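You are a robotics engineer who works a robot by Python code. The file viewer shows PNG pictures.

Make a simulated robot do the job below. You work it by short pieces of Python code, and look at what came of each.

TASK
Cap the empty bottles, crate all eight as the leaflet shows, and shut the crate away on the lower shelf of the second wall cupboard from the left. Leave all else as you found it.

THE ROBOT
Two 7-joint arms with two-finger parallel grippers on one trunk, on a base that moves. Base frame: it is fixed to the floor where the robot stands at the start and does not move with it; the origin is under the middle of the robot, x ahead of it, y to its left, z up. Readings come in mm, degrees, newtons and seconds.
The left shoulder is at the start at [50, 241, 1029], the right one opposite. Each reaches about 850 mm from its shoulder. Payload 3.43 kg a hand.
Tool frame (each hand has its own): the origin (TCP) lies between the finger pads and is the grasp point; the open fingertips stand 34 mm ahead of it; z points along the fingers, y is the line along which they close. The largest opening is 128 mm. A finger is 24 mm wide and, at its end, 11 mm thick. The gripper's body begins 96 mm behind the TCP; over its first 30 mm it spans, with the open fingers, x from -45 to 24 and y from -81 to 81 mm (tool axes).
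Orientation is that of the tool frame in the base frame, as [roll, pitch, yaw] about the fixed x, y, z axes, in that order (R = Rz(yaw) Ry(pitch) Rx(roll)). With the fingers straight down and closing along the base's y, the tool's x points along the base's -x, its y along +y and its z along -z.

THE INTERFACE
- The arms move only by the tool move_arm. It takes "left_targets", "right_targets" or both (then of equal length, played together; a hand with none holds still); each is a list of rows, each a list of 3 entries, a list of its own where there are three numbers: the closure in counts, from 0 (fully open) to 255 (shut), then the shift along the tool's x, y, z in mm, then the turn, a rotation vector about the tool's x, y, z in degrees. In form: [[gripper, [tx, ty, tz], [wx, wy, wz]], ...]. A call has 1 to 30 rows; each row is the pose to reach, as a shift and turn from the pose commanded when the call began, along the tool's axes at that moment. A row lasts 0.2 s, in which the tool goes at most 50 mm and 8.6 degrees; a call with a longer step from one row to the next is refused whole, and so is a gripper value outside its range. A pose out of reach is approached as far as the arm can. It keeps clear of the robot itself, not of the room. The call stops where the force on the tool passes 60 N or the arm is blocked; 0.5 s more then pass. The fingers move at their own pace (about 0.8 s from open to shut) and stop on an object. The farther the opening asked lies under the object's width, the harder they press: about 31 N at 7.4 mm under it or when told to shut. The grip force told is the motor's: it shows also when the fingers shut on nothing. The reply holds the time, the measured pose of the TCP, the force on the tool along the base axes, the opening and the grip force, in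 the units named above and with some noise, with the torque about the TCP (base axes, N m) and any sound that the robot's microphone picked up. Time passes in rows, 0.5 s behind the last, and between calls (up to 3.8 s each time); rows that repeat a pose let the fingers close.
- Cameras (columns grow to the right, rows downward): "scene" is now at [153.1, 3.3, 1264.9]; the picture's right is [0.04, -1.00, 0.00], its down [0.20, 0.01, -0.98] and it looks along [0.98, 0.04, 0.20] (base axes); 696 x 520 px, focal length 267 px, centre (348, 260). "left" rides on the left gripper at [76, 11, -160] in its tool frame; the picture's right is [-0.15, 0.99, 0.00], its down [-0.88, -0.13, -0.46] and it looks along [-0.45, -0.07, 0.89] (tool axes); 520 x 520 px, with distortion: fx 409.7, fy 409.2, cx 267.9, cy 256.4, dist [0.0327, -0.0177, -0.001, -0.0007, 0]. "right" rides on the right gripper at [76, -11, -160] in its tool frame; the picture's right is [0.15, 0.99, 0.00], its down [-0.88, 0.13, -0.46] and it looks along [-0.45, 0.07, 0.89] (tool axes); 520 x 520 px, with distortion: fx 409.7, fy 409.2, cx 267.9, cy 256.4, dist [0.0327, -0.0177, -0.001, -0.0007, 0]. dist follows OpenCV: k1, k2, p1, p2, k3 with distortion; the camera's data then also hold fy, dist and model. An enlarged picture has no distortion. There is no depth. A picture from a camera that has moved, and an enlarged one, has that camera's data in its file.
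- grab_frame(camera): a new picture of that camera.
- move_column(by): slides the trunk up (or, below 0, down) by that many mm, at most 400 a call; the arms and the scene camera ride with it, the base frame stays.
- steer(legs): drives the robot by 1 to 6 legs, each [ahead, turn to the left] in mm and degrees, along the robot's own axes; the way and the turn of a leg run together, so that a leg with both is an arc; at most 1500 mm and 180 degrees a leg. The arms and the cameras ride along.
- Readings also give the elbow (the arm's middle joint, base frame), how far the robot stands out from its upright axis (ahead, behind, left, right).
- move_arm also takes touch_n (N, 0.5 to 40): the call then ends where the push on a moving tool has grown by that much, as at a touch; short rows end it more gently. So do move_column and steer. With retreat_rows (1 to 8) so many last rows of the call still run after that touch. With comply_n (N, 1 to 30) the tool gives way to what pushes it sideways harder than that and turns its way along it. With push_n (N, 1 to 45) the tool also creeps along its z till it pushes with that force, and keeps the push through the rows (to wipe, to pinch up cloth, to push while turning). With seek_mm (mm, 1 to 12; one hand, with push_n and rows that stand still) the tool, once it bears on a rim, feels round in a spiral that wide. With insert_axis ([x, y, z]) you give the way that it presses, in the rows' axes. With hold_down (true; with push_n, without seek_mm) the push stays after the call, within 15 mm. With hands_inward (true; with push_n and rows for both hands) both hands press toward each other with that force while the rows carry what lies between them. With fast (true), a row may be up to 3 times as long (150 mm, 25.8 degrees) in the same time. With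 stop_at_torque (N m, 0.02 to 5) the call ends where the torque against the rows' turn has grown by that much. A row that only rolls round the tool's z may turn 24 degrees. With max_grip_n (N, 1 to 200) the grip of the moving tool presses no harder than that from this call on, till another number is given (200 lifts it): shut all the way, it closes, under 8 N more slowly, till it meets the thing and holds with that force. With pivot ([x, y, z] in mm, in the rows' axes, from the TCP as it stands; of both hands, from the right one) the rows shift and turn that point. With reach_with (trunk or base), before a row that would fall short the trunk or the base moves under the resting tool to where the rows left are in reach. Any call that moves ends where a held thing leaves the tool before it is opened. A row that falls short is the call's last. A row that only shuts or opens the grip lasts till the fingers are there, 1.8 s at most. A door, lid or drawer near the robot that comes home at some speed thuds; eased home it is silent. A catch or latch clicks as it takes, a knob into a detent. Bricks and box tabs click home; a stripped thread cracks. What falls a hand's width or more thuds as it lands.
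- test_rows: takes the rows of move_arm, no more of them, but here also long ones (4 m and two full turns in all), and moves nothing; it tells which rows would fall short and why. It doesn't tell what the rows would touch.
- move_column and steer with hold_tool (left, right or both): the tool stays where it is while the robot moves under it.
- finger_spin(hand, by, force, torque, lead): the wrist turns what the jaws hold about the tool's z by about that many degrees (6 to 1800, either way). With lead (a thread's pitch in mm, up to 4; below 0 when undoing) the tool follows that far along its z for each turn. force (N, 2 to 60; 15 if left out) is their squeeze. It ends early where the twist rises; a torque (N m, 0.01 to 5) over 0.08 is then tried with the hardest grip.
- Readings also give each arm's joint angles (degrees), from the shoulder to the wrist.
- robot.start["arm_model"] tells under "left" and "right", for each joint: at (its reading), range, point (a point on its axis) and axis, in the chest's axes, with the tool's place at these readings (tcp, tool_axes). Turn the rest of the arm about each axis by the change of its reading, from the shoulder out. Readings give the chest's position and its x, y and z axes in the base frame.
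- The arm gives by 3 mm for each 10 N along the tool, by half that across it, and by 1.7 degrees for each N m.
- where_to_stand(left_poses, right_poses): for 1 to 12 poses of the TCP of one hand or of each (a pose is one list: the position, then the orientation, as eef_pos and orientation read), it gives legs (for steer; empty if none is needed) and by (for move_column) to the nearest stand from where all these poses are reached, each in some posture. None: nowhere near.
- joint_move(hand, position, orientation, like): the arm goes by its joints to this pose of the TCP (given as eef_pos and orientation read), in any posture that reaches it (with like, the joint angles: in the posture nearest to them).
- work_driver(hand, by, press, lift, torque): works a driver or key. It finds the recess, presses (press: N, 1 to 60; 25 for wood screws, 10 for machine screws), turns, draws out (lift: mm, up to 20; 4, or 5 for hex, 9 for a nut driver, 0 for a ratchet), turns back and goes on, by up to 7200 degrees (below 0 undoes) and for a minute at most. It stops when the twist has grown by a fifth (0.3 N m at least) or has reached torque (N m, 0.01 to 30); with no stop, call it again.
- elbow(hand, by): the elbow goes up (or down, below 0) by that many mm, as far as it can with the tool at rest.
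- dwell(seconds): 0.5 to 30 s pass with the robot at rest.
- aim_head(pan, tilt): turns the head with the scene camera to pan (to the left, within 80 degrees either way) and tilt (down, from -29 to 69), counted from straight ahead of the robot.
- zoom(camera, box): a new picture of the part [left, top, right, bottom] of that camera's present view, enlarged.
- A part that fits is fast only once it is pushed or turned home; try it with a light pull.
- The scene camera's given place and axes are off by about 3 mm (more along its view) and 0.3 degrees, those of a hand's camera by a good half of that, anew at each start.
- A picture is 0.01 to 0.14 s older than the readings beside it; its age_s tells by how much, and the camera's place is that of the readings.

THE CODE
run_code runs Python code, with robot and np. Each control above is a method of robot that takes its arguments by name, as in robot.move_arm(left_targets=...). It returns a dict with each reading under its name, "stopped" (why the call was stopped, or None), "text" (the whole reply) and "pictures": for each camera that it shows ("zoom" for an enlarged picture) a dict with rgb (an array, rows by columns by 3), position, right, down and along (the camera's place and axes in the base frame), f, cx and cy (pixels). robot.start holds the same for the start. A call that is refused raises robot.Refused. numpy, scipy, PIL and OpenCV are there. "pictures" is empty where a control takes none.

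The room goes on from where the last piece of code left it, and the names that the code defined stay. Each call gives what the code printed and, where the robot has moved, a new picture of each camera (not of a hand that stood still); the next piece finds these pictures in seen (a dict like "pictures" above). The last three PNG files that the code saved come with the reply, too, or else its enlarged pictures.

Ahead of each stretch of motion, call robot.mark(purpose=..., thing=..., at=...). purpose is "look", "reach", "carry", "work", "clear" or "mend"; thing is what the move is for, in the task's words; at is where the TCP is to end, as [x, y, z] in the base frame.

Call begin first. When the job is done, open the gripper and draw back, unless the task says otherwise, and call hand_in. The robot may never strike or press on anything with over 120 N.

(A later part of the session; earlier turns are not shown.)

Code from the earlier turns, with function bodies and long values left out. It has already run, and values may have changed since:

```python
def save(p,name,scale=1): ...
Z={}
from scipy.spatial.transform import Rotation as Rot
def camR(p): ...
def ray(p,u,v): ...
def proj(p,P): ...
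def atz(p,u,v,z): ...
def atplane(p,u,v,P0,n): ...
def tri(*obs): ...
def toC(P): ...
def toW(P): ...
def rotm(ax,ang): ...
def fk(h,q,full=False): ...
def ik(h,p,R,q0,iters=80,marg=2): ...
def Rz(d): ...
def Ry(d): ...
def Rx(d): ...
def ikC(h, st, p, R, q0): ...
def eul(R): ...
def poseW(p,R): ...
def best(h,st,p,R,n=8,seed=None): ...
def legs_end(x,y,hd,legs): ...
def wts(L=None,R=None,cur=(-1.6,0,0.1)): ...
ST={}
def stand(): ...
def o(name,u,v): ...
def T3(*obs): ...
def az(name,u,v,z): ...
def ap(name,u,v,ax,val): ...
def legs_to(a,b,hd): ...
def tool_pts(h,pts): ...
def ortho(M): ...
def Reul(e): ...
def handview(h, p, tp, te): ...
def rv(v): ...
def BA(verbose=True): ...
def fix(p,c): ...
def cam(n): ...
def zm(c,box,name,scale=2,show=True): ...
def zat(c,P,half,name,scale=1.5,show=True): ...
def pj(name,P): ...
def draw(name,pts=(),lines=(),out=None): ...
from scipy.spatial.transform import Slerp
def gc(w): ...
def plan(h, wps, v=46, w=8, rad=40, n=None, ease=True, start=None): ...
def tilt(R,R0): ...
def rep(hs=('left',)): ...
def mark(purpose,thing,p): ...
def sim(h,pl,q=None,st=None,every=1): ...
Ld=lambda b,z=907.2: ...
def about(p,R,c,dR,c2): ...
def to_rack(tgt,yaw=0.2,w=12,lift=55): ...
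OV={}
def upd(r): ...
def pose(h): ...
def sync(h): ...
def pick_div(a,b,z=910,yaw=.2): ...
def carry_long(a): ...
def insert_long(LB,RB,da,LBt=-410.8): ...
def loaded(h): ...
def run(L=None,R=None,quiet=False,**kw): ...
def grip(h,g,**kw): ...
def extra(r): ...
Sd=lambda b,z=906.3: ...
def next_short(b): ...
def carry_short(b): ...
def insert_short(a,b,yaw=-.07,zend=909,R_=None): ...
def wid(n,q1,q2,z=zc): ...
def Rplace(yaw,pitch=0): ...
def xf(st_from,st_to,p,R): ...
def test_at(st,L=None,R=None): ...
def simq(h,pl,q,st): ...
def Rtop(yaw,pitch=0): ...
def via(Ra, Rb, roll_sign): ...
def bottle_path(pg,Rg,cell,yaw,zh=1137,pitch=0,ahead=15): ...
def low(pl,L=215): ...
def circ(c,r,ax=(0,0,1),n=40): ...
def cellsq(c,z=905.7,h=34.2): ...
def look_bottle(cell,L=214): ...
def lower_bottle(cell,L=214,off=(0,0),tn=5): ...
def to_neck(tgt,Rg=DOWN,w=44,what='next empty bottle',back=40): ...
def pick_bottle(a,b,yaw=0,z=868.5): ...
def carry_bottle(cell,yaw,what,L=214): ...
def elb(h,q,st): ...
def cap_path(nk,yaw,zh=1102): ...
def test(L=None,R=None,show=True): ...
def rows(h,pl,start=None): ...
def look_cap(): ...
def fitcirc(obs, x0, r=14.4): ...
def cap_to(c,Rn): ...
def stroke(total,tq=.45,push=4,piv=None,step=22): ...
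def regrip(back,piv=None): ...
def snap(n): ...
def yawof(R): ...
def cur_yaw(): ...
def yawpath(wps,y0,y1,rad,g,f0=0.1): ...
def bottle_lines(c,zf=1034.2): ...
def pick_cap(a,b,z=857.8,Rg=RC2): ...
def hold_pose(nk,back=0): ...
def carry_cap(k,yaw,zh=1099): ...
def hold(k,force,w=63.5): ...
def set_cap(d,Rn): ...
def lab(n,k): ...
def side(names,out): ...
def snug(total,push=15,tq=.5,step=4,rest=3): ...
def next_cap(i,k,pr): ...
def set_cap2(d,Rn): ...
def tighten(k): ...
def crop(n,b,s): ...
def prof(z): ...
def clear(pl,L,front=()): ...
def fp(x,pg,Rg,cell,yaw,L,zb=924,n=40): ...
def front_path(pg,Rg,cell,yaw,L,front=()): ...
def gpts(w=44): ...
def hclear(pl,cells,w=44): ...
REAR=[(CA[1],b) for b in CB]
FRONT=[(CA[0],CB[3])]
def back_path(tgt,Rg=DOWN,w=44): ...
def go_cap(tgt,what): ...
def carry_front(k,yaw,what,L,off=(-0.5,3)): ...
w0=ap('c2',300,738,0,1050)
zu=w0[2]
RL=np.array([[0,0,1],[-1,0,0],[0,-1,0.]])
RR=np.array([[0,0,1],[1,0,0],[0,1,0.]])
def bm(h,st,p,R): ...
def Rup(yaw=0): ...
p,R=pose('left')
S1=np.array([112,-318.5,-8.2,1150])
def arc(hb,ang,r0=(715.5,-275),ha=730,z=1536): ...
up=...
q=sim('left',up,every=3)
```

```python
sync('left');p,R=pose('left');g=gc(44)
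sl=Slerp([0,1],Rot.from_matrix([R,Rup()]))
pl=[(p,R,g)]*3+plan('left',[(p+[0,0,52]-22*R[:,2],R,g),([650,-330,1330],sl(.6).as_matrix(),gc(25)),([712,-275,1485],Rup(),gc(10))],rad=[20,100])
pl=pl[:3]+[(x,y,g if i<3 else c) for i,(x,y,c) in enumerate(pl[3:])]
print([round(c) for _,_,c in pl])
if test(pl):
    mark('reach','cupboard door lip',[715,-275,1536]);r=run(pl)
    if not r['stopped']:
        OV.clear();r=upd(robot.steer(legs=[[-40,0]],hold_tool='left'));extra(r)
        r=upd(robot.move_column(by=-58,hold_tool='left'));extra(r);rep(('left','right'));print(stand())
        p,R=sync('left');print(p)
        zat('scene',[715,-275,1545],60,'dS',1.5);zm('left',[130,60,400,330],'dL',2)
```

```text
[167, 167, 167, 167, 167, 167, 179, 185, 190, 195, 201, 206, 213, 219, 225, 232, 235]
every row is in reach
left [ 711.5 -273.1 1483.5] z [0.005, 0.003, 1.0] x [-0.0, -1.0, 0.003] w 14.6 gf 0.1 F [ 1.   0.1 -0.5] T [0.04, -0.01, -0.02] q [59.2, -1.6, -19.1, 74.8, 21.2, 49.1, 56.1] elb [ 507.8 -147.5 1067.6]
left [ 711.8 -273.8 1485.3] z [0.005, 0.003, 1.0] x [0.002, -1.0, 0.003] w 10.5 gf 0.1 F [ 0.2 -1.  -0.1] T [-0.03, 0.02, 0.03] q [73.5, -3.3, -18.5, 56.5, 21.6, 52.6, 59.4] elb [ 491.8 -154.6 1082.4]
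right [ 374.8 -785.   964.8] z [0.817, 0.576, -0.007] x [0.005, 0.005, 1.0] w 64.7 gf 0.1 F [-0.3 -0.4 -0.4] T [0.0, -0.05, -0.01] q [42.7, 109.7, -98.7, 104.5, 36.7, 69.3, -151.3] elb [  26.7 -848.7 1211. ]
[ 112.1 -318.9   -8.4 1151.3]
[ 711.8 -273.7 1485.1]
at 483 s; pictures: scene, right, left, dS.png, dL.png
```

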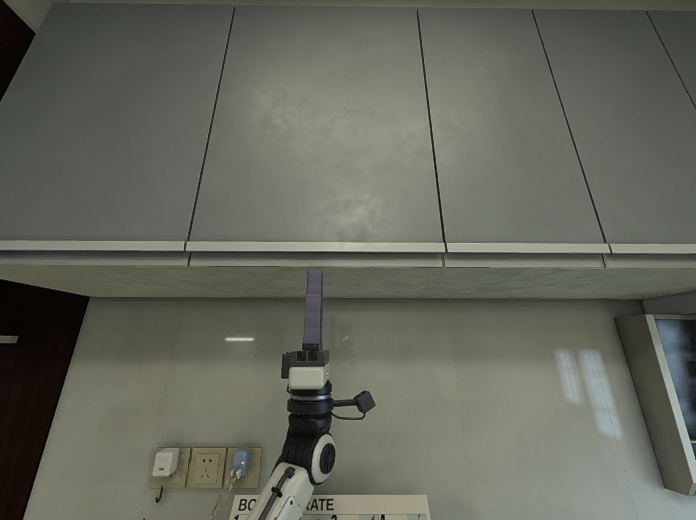

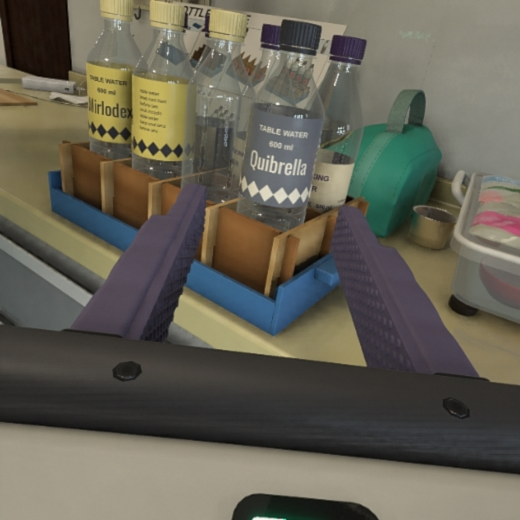

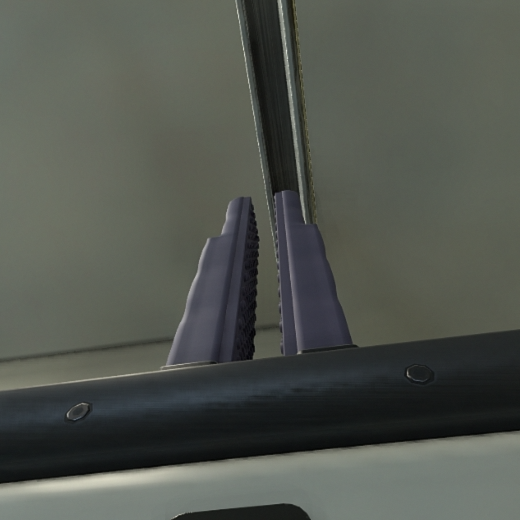

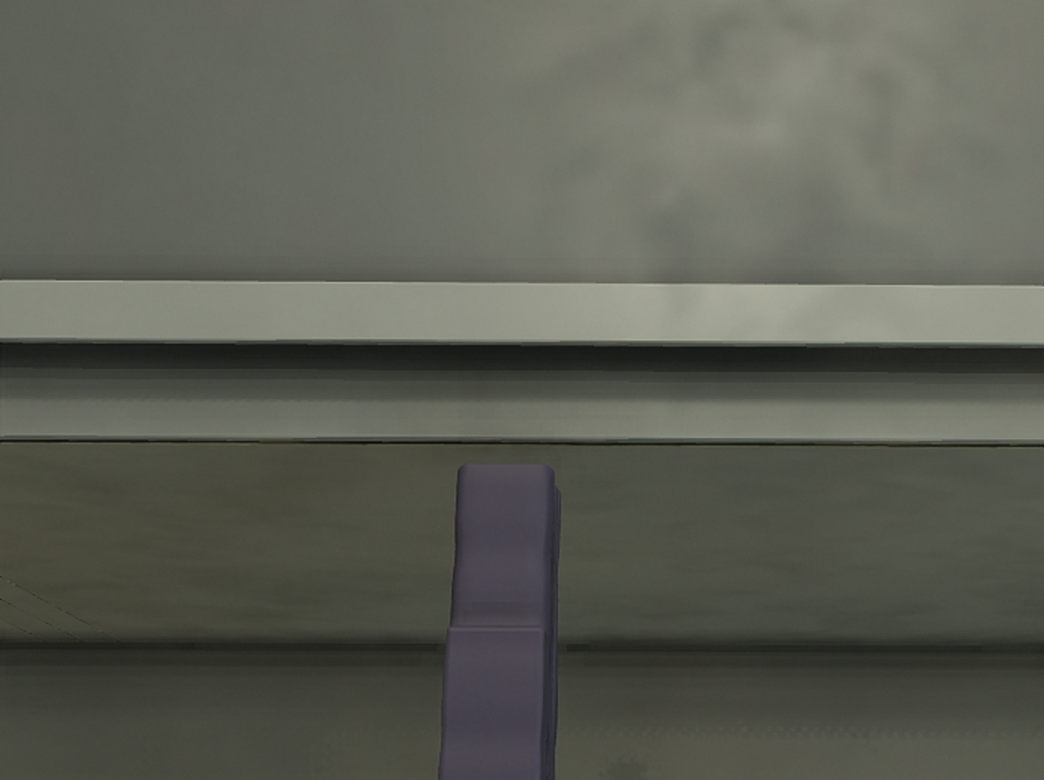

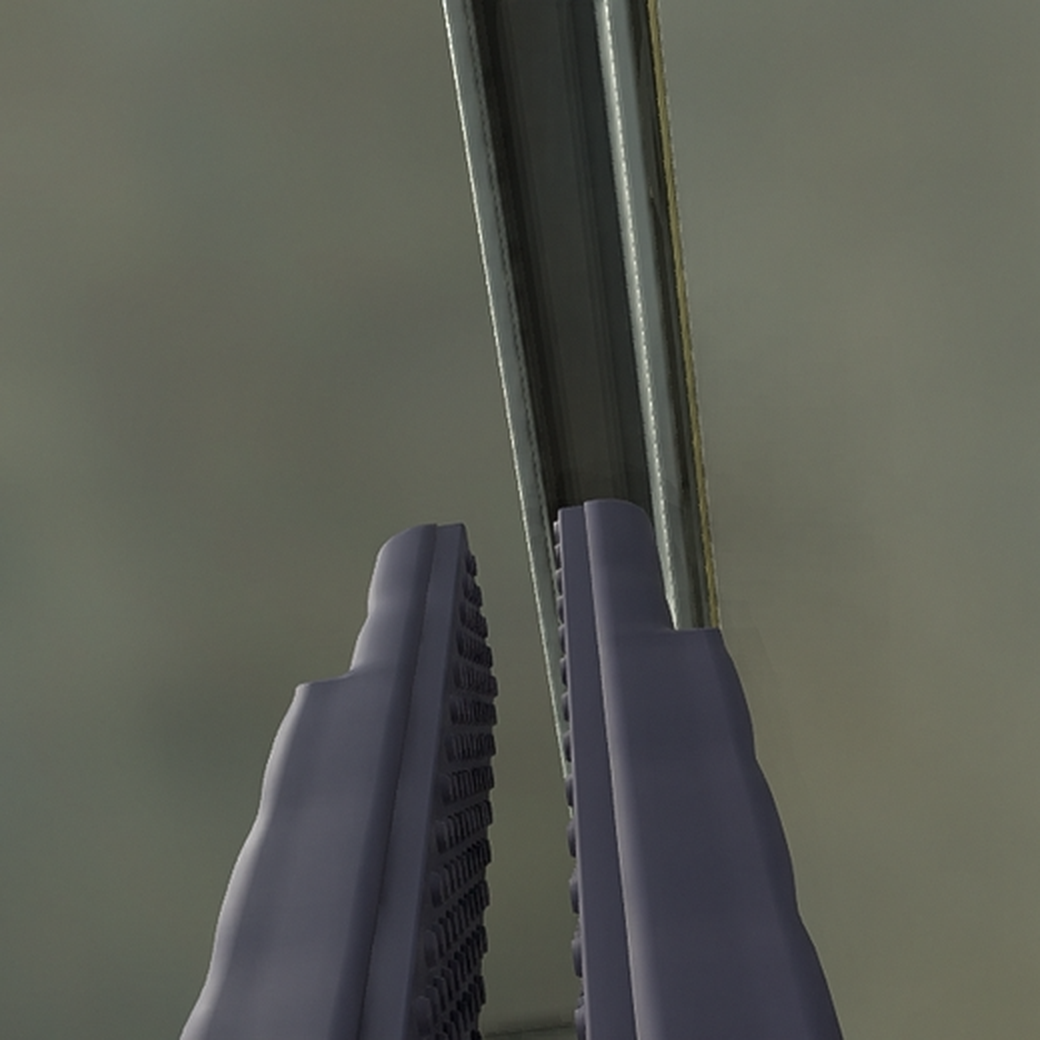

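```python
af,ab=714,732
for it in range(3):
    zf=ap('dS',510,341,0,af)[2];zb=ap('dS',510,439,0,ab)[2]
    F0=[az('dL',*q,zf) for q in((443,0),(500,365),(566,778))];F1=[az('dL',*q,zf) for q in((466,0),(521,365))]
    B0=[az('dL',*q,zb) for q in((596,0),(656,500))];B1=[az('dL',*q,zb) for q in((627,0),(684,490))];C=[az('dL',*q,zb) for q in((655,0),(716,600))]
    af=F0[1][0];ab=B0[1][0]
print(zf,zb,ap('dS',510,282,0,af));print(np.array(F0),np.array(F1),np.array(B0),np.array(B1),np.array(C),sep='\n')
print('tips',az('dL',560,510,1519.1),az('dL',650,515,1519.1),az('dL',463,523,1519.1),az('dL',382,545,1519.1),ap('dS',505,464,0,697))
zm('scene',[165,225,225,280],'s1',1.5);zm('scene',[415,225,475,280],'s2',1.5)
```

```text
1558.0813201441972 1535.6100367534461 [ 711.6 -270.9 1575.6]
[[ 711.8 -343.  1558.1]
 [ 711.6 -294.8 1558.1]
 [ 711.6 -226.4 1558.1]]
[[ 714.8 -342.5 1558.1]
 [ 714.6 -294.4 1558.1]]
[[ 730.7 -340.8 1535.6]
 [ 730.7 -278.8 1535.6]]
[[ 734.3 -340.3 1535.6]
 [ 734.6 -279.7 1535.6]]
[[ 737.6 -339.8 1535.6]
 [ 737.4 -263.1 1535.6]]
tips [ 718.1 -284.9 1519.1] [ 729.1 -282.6 1519.1] [ 705.8 -285.1 1519.1] [ 695.2 -283.8 1519.1] [ 697.  -273.3 1518.7]
at 483 s; pictures: s1.png, s2.png
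```

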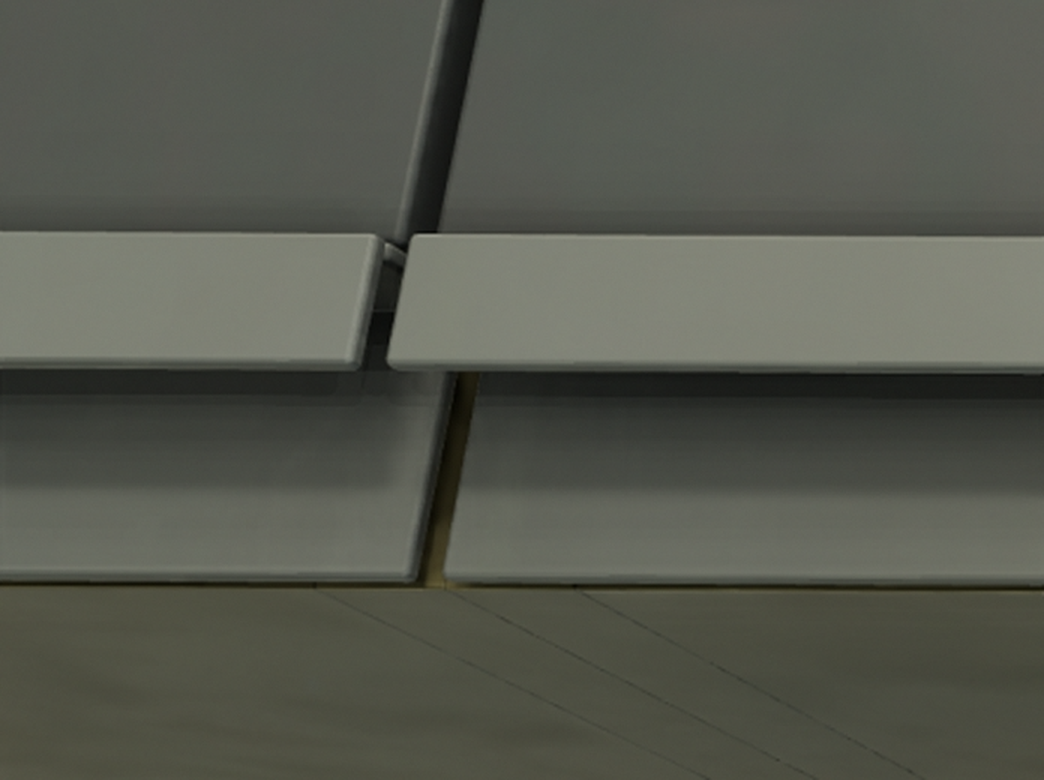

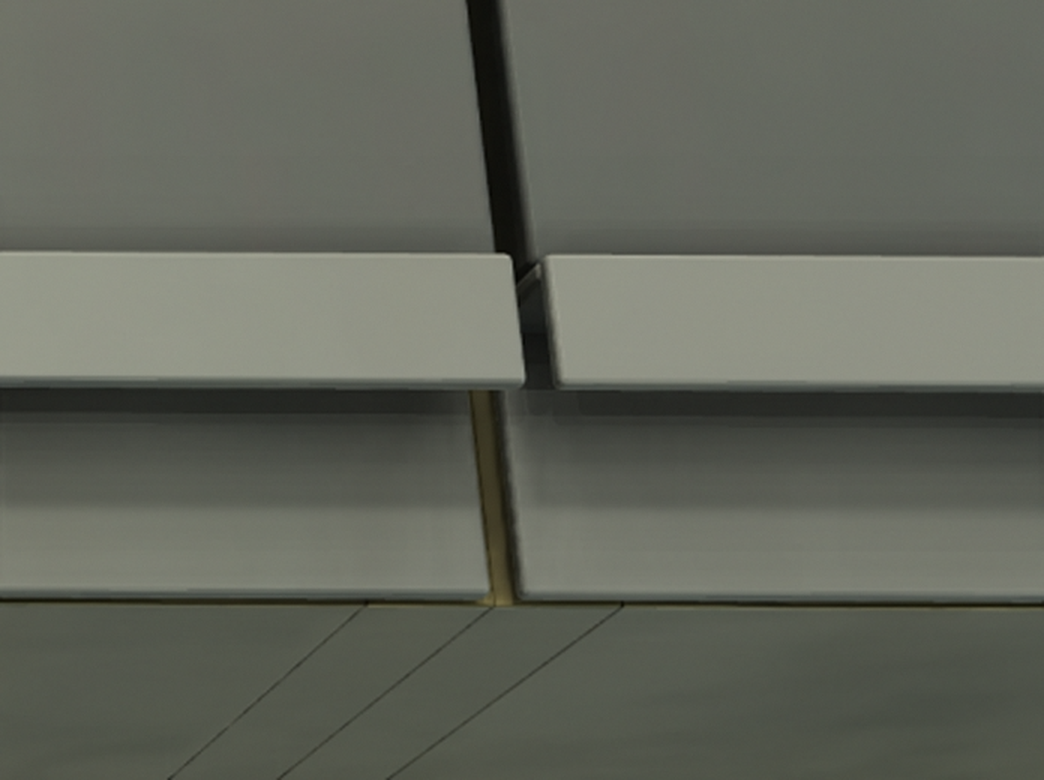

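```python
p,R=sync('left');mark('reach','cupboard door lip',[711.3,-274,1534.5])
r=run(plan('left',[([711.3,-274,1495],Rup()),([711.3,-274,1534.5],Rup())],v=10,rad=3,ease=False),touch_n=4)
p,R=sync('left');print(p);zm('left',[200,100,360,260],'dL',1.5)
```

```text
left [ 710.8 -274.6 1534.6] z [0.005, 0.003, 1.0] x [-0.0, -1.0, 0.003] w 10.5 gf 0.0 F [-0.2  0.8  0.6] T [-0.03, -0.04, 0.04] q [80.7, -4.2, -17.6, 51.7, 22.3, 50.0, 59.8] elb [ 499.5 -157.6 1124. ]
[ 711.5 -274.6 1534.1]
at 486 s; pictures: scene, left, dL.png
```

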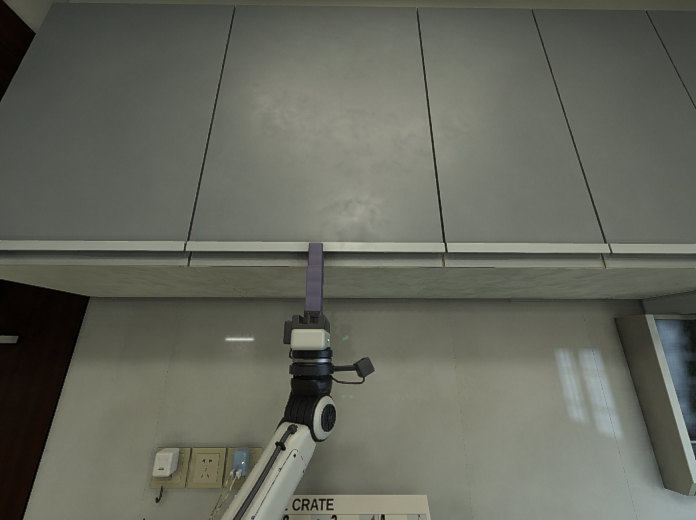

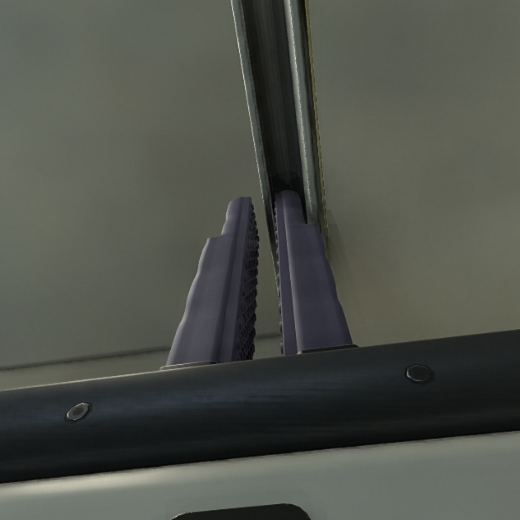

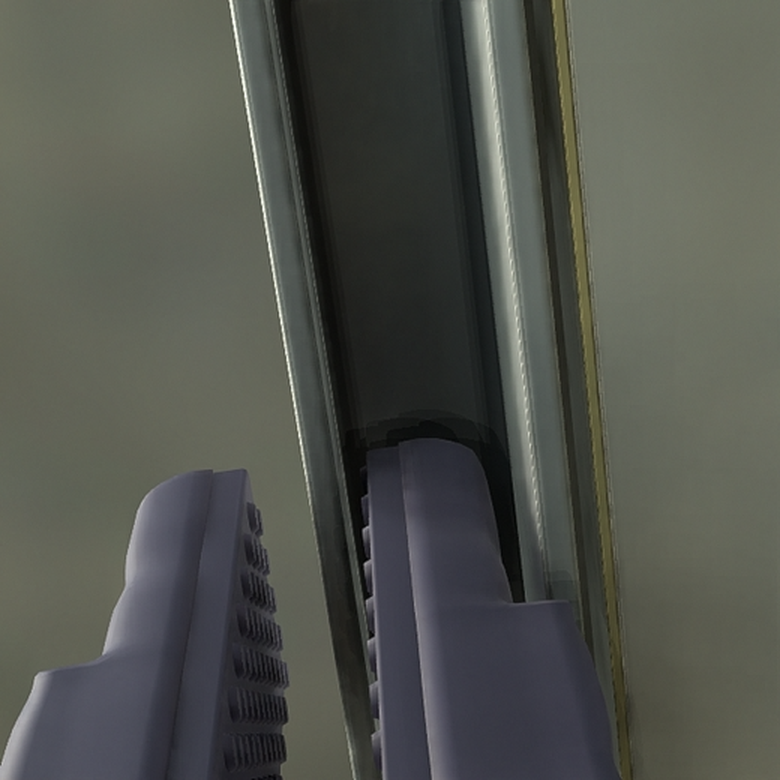

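```python
mark('work','open the cupboard door',[693,-274.6,1534.5])
r=run(plan('left',[([693,-274.6,1534.5],Rup())],v=6,ease=False),touch_n=22)
print(sync('left')[0]);zm('scene',[150,200,480,300],'dS',1.5)
```

```text
left [ 693.9 -273.3 1534.6] z [-0.002, -0.005, 1.0] x [0.002, -1.0, -0.005] w 10.4 gf 0.8 F [ 1.5 -1.2  0.6] T [0.05, 0.03, 0.03] q [77.8, -3.7, -17.4, 58.8, 22.3, 46.2, 58.3] elb [ 492.7 -157.5 1105.9]
[ 694.  -273.4 1534.2]
at 487 s; pictures: scene, left, dS.png
```

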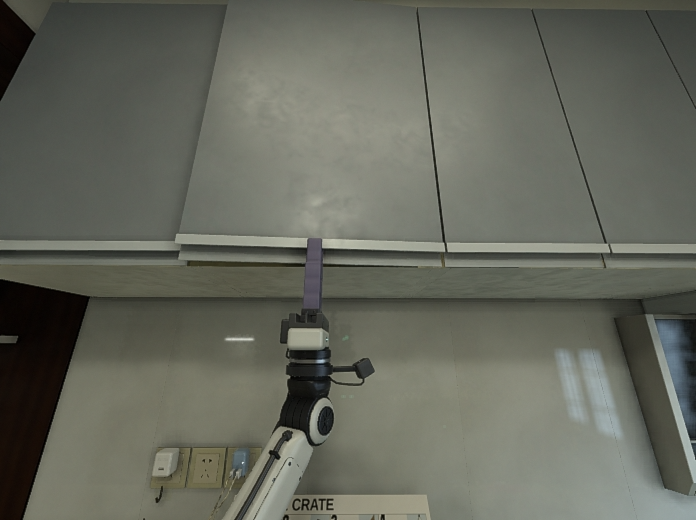

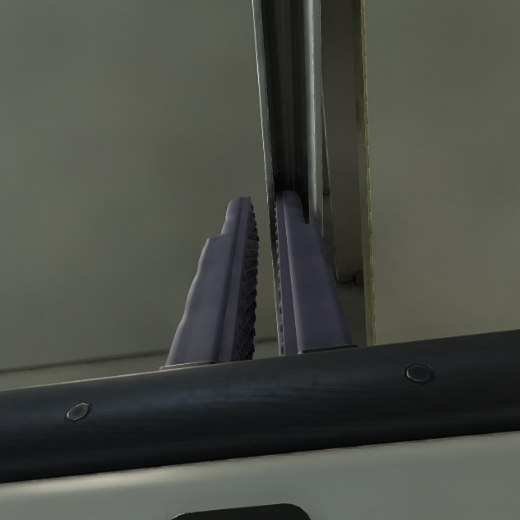

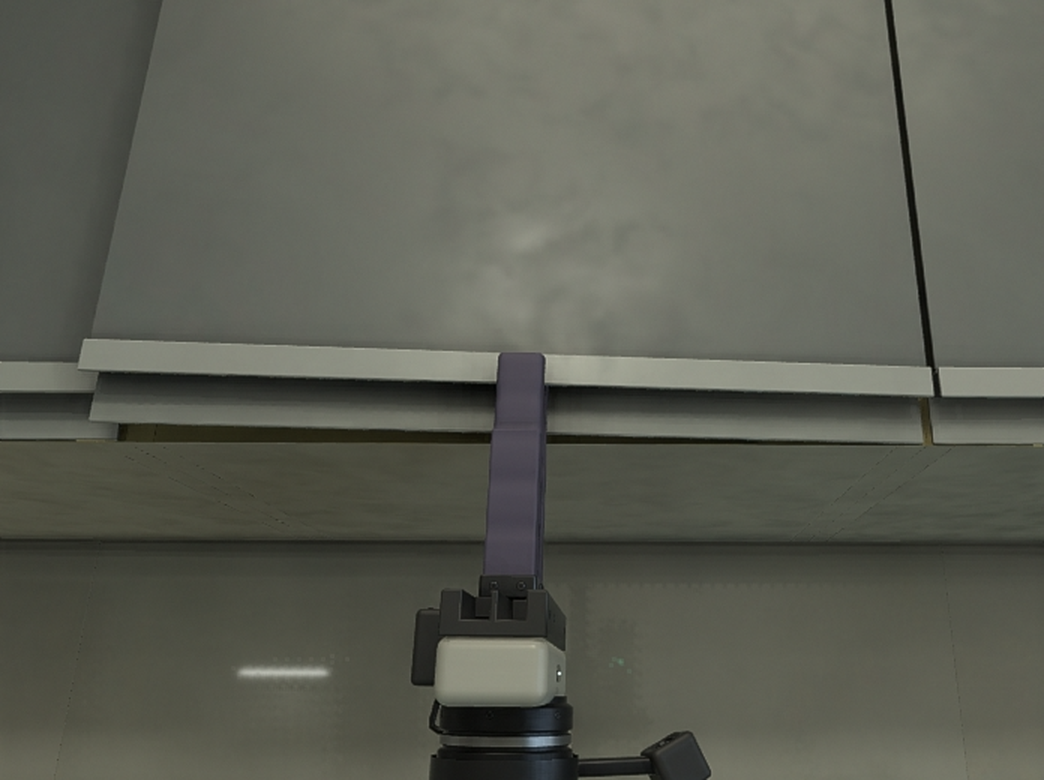

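```python
zm('scene',[415,225,475,280],'s3',1.5);zm('scene',[160,220,220,275],'s4',1.5)
print('closed lip ends',az('s1',388,366,1558),az('s2',524,385,1558),'plate ends',az('s1',446,580,1535.6),az('s2',491,596,1535.6))
print('walls',[az('s1',*q,1535).round(1).tolist() for q in((578,590),(915,778),(446,590))],[az('s2',*q,1535).round(1).tolist() for q in((365,604),(170,778),(494,607))])
print(az('dS',78,369,1558),az('dS',933,396,1558))
```

```text
closed lip ends [ 711.2  -39.6 1558. ] [ 714.9 -505.2 1558. ] plate ends [ 730.2  -40.3 1535.6] [ 733.9 -505.1 1535.6]
walls [[732.6, -56.1, 1535.0], [834.8, -54.7, 1535.0], [732.8, -39.0, 1535.0]] [[735.7, -489.2, 1535.0], [831.2, -488.7, 1535.0], [737.0, -506.5, 1535.0]]
[ 675.6  -42.  1558. ] [ 714.3 -504.6 1558. ]
at 487 s; pictures: s3.png, s4.png
```

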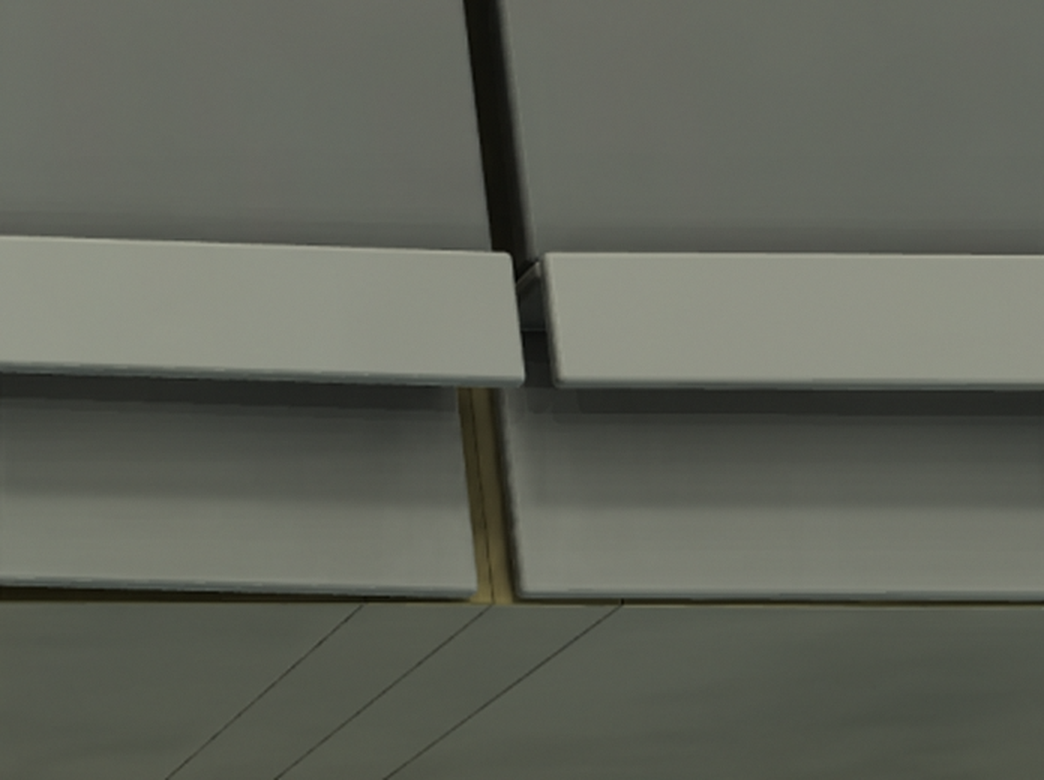

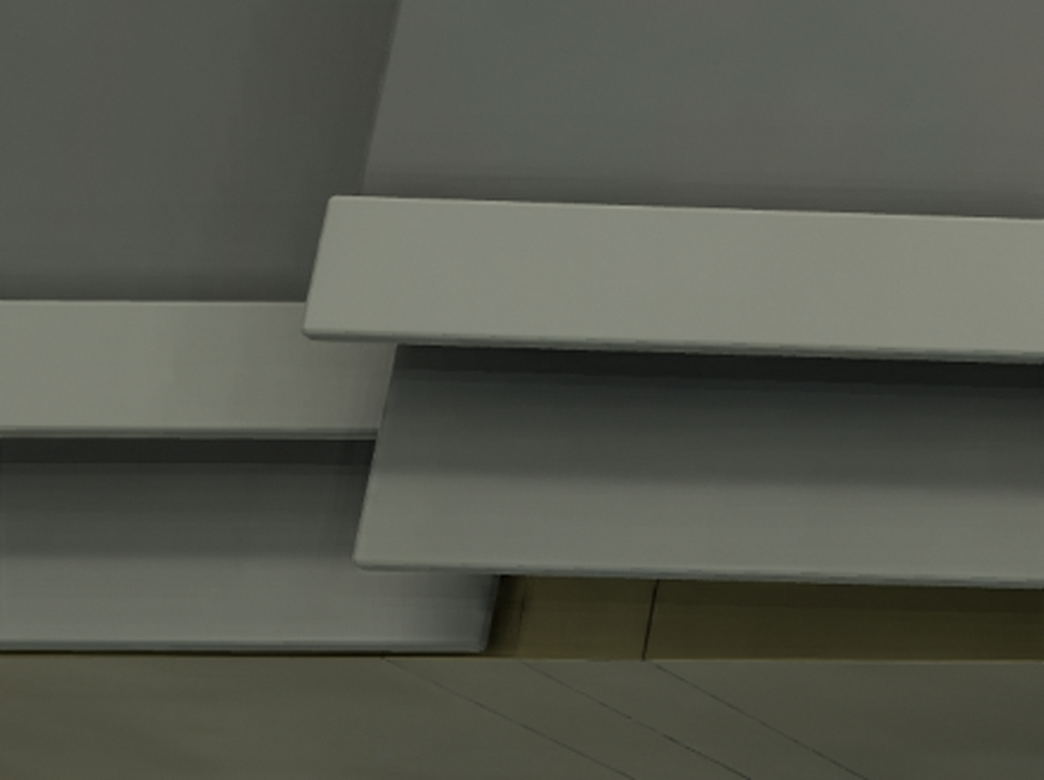

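```python
H=np.array([712.5,-503.5,0])
def arc(ang,r=230,tl=0,z=1534.5,dn=-1.5):
    R=Rz(ang)@Rx(tl)@Rup();tip=H+Rz(ang)@np.array([dn,r,z+28]);return tip-28*R[:,2],R,gc(10)
for r1,tl in((230,0),(270,0),(300,0),(230,15),(230,-15),(190,0)):
    A=[arc(t,230+(r1-230)*t/110,tl*t/110) for t in np.arange(10,111,5)];print(r1,tl,end=' ');test(A)
for hd in(-15,-20,-25):
    A=[arc(t) for t in np.arange(10,111,5)];print(hd,end=' ');test_at(np.array([112,-319,hd,1151]),A)
```

```text
230 0 left hand would fall short: row 19, 20, 21 (row 19: the arm would meet the robot's body; short by 21.0 mm and 5.0 degrees; no clear posture reaches the last pose from here; it does with the tool turned by [24.0, 19.0, 0.0] degrees about the base axes; with reach_with the robot looks for a place from which the rows are in reach)
270 0 left hand would fall short: row 19, 20, 21 (row 19: the arm would meet the robot's body; short by 24.0 mm and 5.0 degrees; no clear posture reaches the last pose from here; it does with the tool turned by [30.0, -4.0, 0.0] degrees about the base axes; with reach_with the robot looks for a place from which the rows are in reach)
300 0 left hand would fall short: row 18, 19, 20, 21 (row 18: the arm would meet the robot's body; short by 5.0 mm and 1.0 degrees; no clear posture reaches the last pose from here; with reach_with the robot looks for a place from which the rows are in reach)
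230 15 left hand would fall short: row 18, 19, 20, 21 (row 18: the arm would meet the robot's body; short by 5.0 mm and 1.0 degrees; no clear posture reaches the last pose from here; it does with the tool turned by [29.0, -4.0, -5.0] degrees about the base axes; with reach_with the robot looks for a place from which the rows are in reach)
230 -15 left hand would fall short: row 18, 19, 20, 21 (row 18: the arm would meet the robot's body; short by 8.0 mm and 2.0 degrees; no clear posture reaches the last pose from here; it does with the tool turned by [23.0, 18.0, 8.0] degrees about the base axes; with reach_with the robot looks for a place from which the rows are in reach)
190 0 left hand would fall short: row 19, 20, 21 (row 19: the arm would meet the robot's body; short by 18.0 mm and 5.0 degrees; no clear posture reaches the last pose from here; it does with the tool turned by [24.0, 19.0, 0.0] degrees about the base axes; with reach_with the robot looks for a place from which the rows are in reach)
-15 left hand would fall short: row 21 (row 21: the arm would meet the robot's body; short by 18.0 mm and 4.0 degrees; no clear posture reaches the last pose from here; it does with the tool turned by [11.0, 11.0, 0.0] degrees about the base axes; with reach_with the robot looks for a place from which the rows are in reach)
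-20 every row is in reach
-25 every row is in reach
at 487 s; pictures: scene
```

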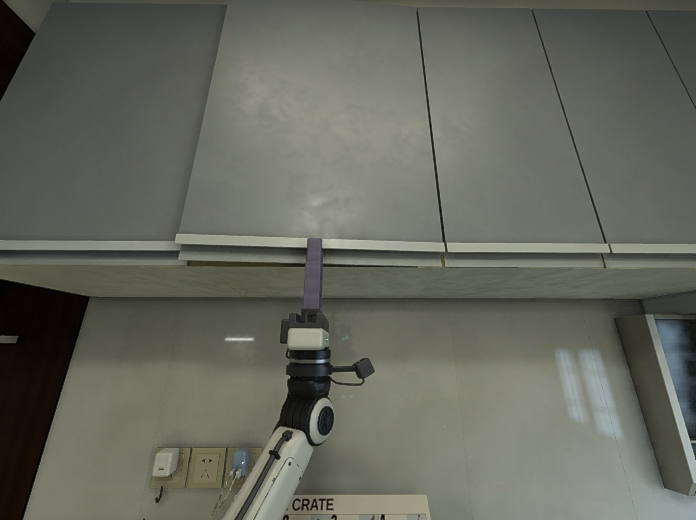

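```python
OV.clear();mark('work','open the cupboard door',arc(105)[0])
r=upd(robot.steer(legs=[[0,-13]],hold_tool='left'));extra(r);rep();print(stand(),sync('left')[0])
A=[arc(t) for t in [7,11]+list(np.arange(17,78,6.))+[82,85]]
if test(A) and not r['stopped']:
    r=run(A);print(sync('left')[0]);zm('scene',[60,0,560,380],'dS',2)
```

```text
left [ 693.9 -273.9 1533.9] z [-0.003, -0.005, 1.0] x [-0.0, -1.0, -0.005] w 10.5 gf 0.6 F [ 1.5 -1.9  0.6] T [-0.0, 0.09, 0.02] q [69.4, 10.0, -10.2, 78.4, 22.5, 34.7, 55.6] elb [ 539.5 -171.5 1064.5]
[ 112.6 -318.9  -21.3 1151.3] [ 694.2 -273.9 1533.5]
every row is in reach
left [ 482.8 -483.9 1535.4] z [-0.004, -0.001, 1.0] x [0.996, -0.087, 0.003] w 10.4 gf 0.1 F [-0.8  0.5  1.4] T [0.03, 0.0, 0.0] q [75.8, -7.1, -43.7, 88.5, 67.7, 44.2, -96.2] elb [ 505.3 -269.9 1091.2]
[ 482.7 -484.1 1535.2]
at 495 s; pictures: scene, right, left, dS.png
```

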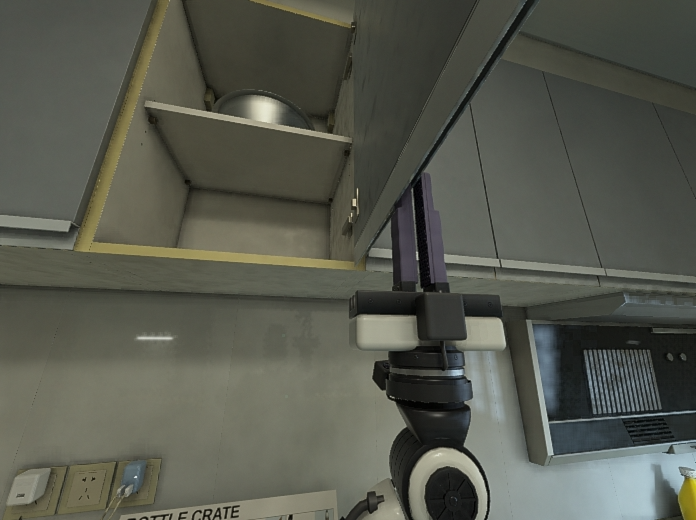

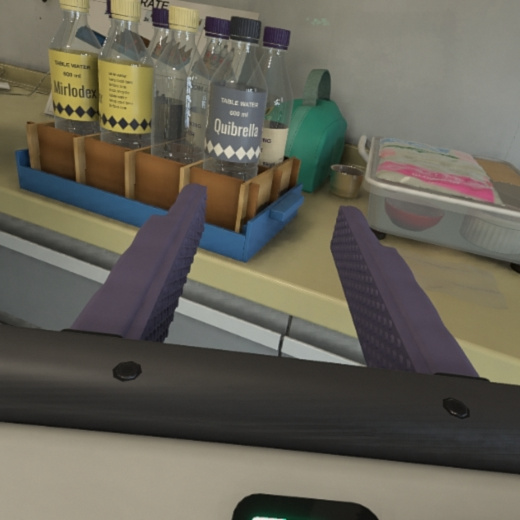

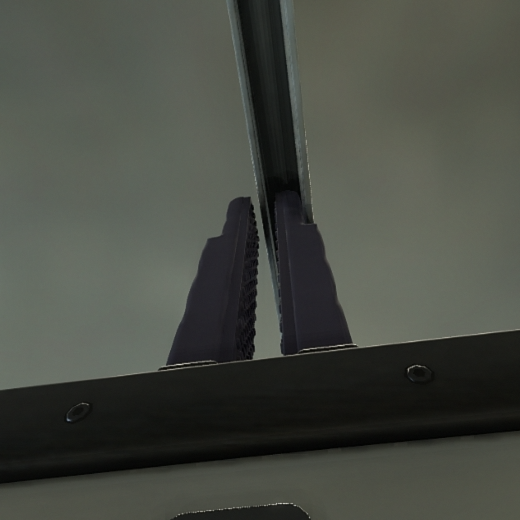

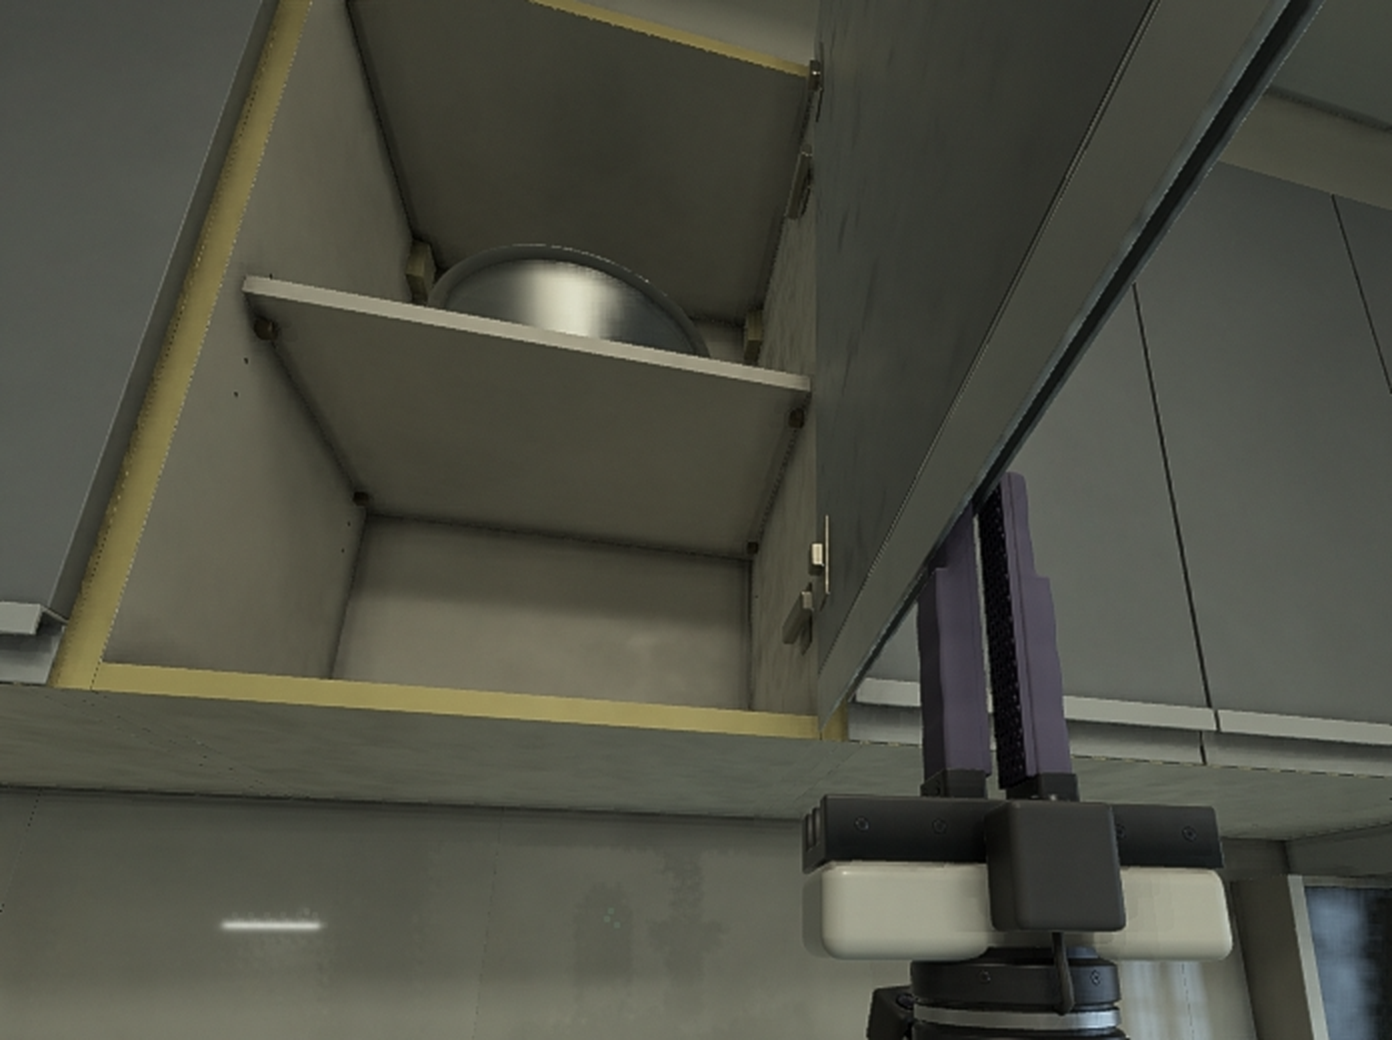

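```python
A=[arc(t) for t in np.arange(87,112.1,2.5)]
if test(A):
    r=run(A,touch_n=5);p,R=sync('left');print(p,np.degrees(np.arctan2(R[0,0],-R[1,0])));zm('scene',[60,0,560,380],'dS',2)
```

```text
every row is in reach
  >> stopped in row 8 (left hand): the force on the tool changed by as much as was asked; the commanded pose now lies on the row's line, as far along as the tool got
left [ 486.5 -548.3 1533.5] z [0.002, 0.009, 1.0] x [0.978, 0.208, -0.003] w 11.1 gf 1.5 F [-0.2  3.6 -0.6] T [-0.07, -0.04, -0.08] q [92.0, -7.4, -64.9, 71.1, 83.4, 66.3, -110.8] elb [ 506.9 -275.7 1174.8]
[ 486.6 -548.8 1533.5] 101.91816671570746
at 499 s; pictures: scene, left, dS.png
```

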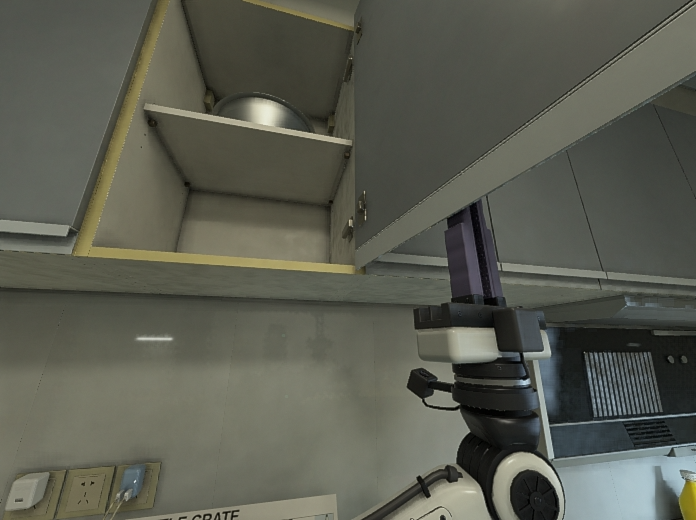

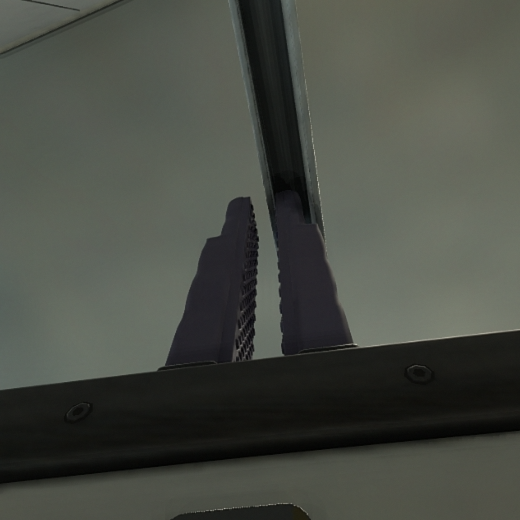

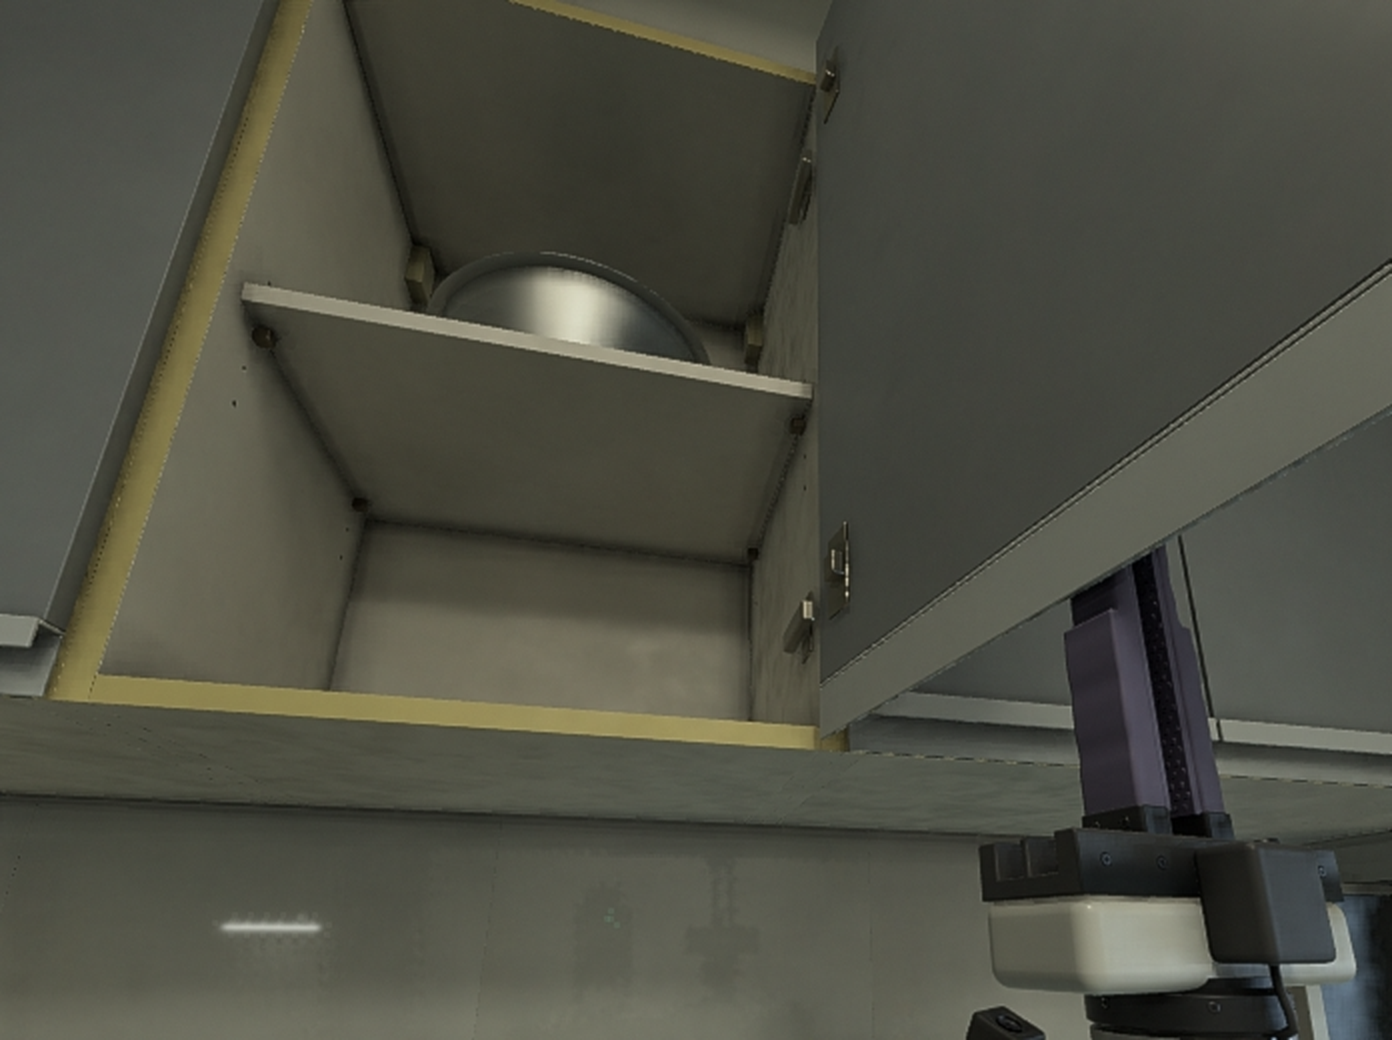

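```python
print(stand())
AF=737.5
for nm,q in(('floor L',(99,675)),('floor R',(815,726)),('under L',(90,700)),('under R',(815,750)),('outer L',(48,698))): print(nm,ap('dS',*q,0,AF))
print('shelf front L',ap('dS',242,302,1,-56),'R',ap('dS',811,398,1,-489),'back L',ap('dS',368,520,1,-56),'back R',ap('dS',750,566,1,-489))
print('door plate bottom',az('dS',822,737,1535.6),az('dS',1100,590,1535.6),az('dS',1390,412,1535.6))
zm('scene',[330,175,390,275],'hg',1.5)
```

```text
[ 111.9 -317.8  -21.4 1159.1]
floor L [ 737.5  -54.4 1553.5]
floor R [ 737.5 -485.3 1553.2]
under L [ 737.5  -53.9 1538. ]
under R [ 737.5 -485.2 1535.5]
outer L [ 737.5  -33.8 1537.6]
shelf front L [ 758.   -56.  1855.2] R [ 759.6 -489.  1858.3] back L [1051.9  -56.  1854. ] back R [1077.8 -489.  1867.5]
door plate bottom [ 704.6 -481.5 1535.6] [ 478.2 -533.2 1535.6] [ 373.1 -546.  1535.6]
at 499 s; pictures: hg.png
```

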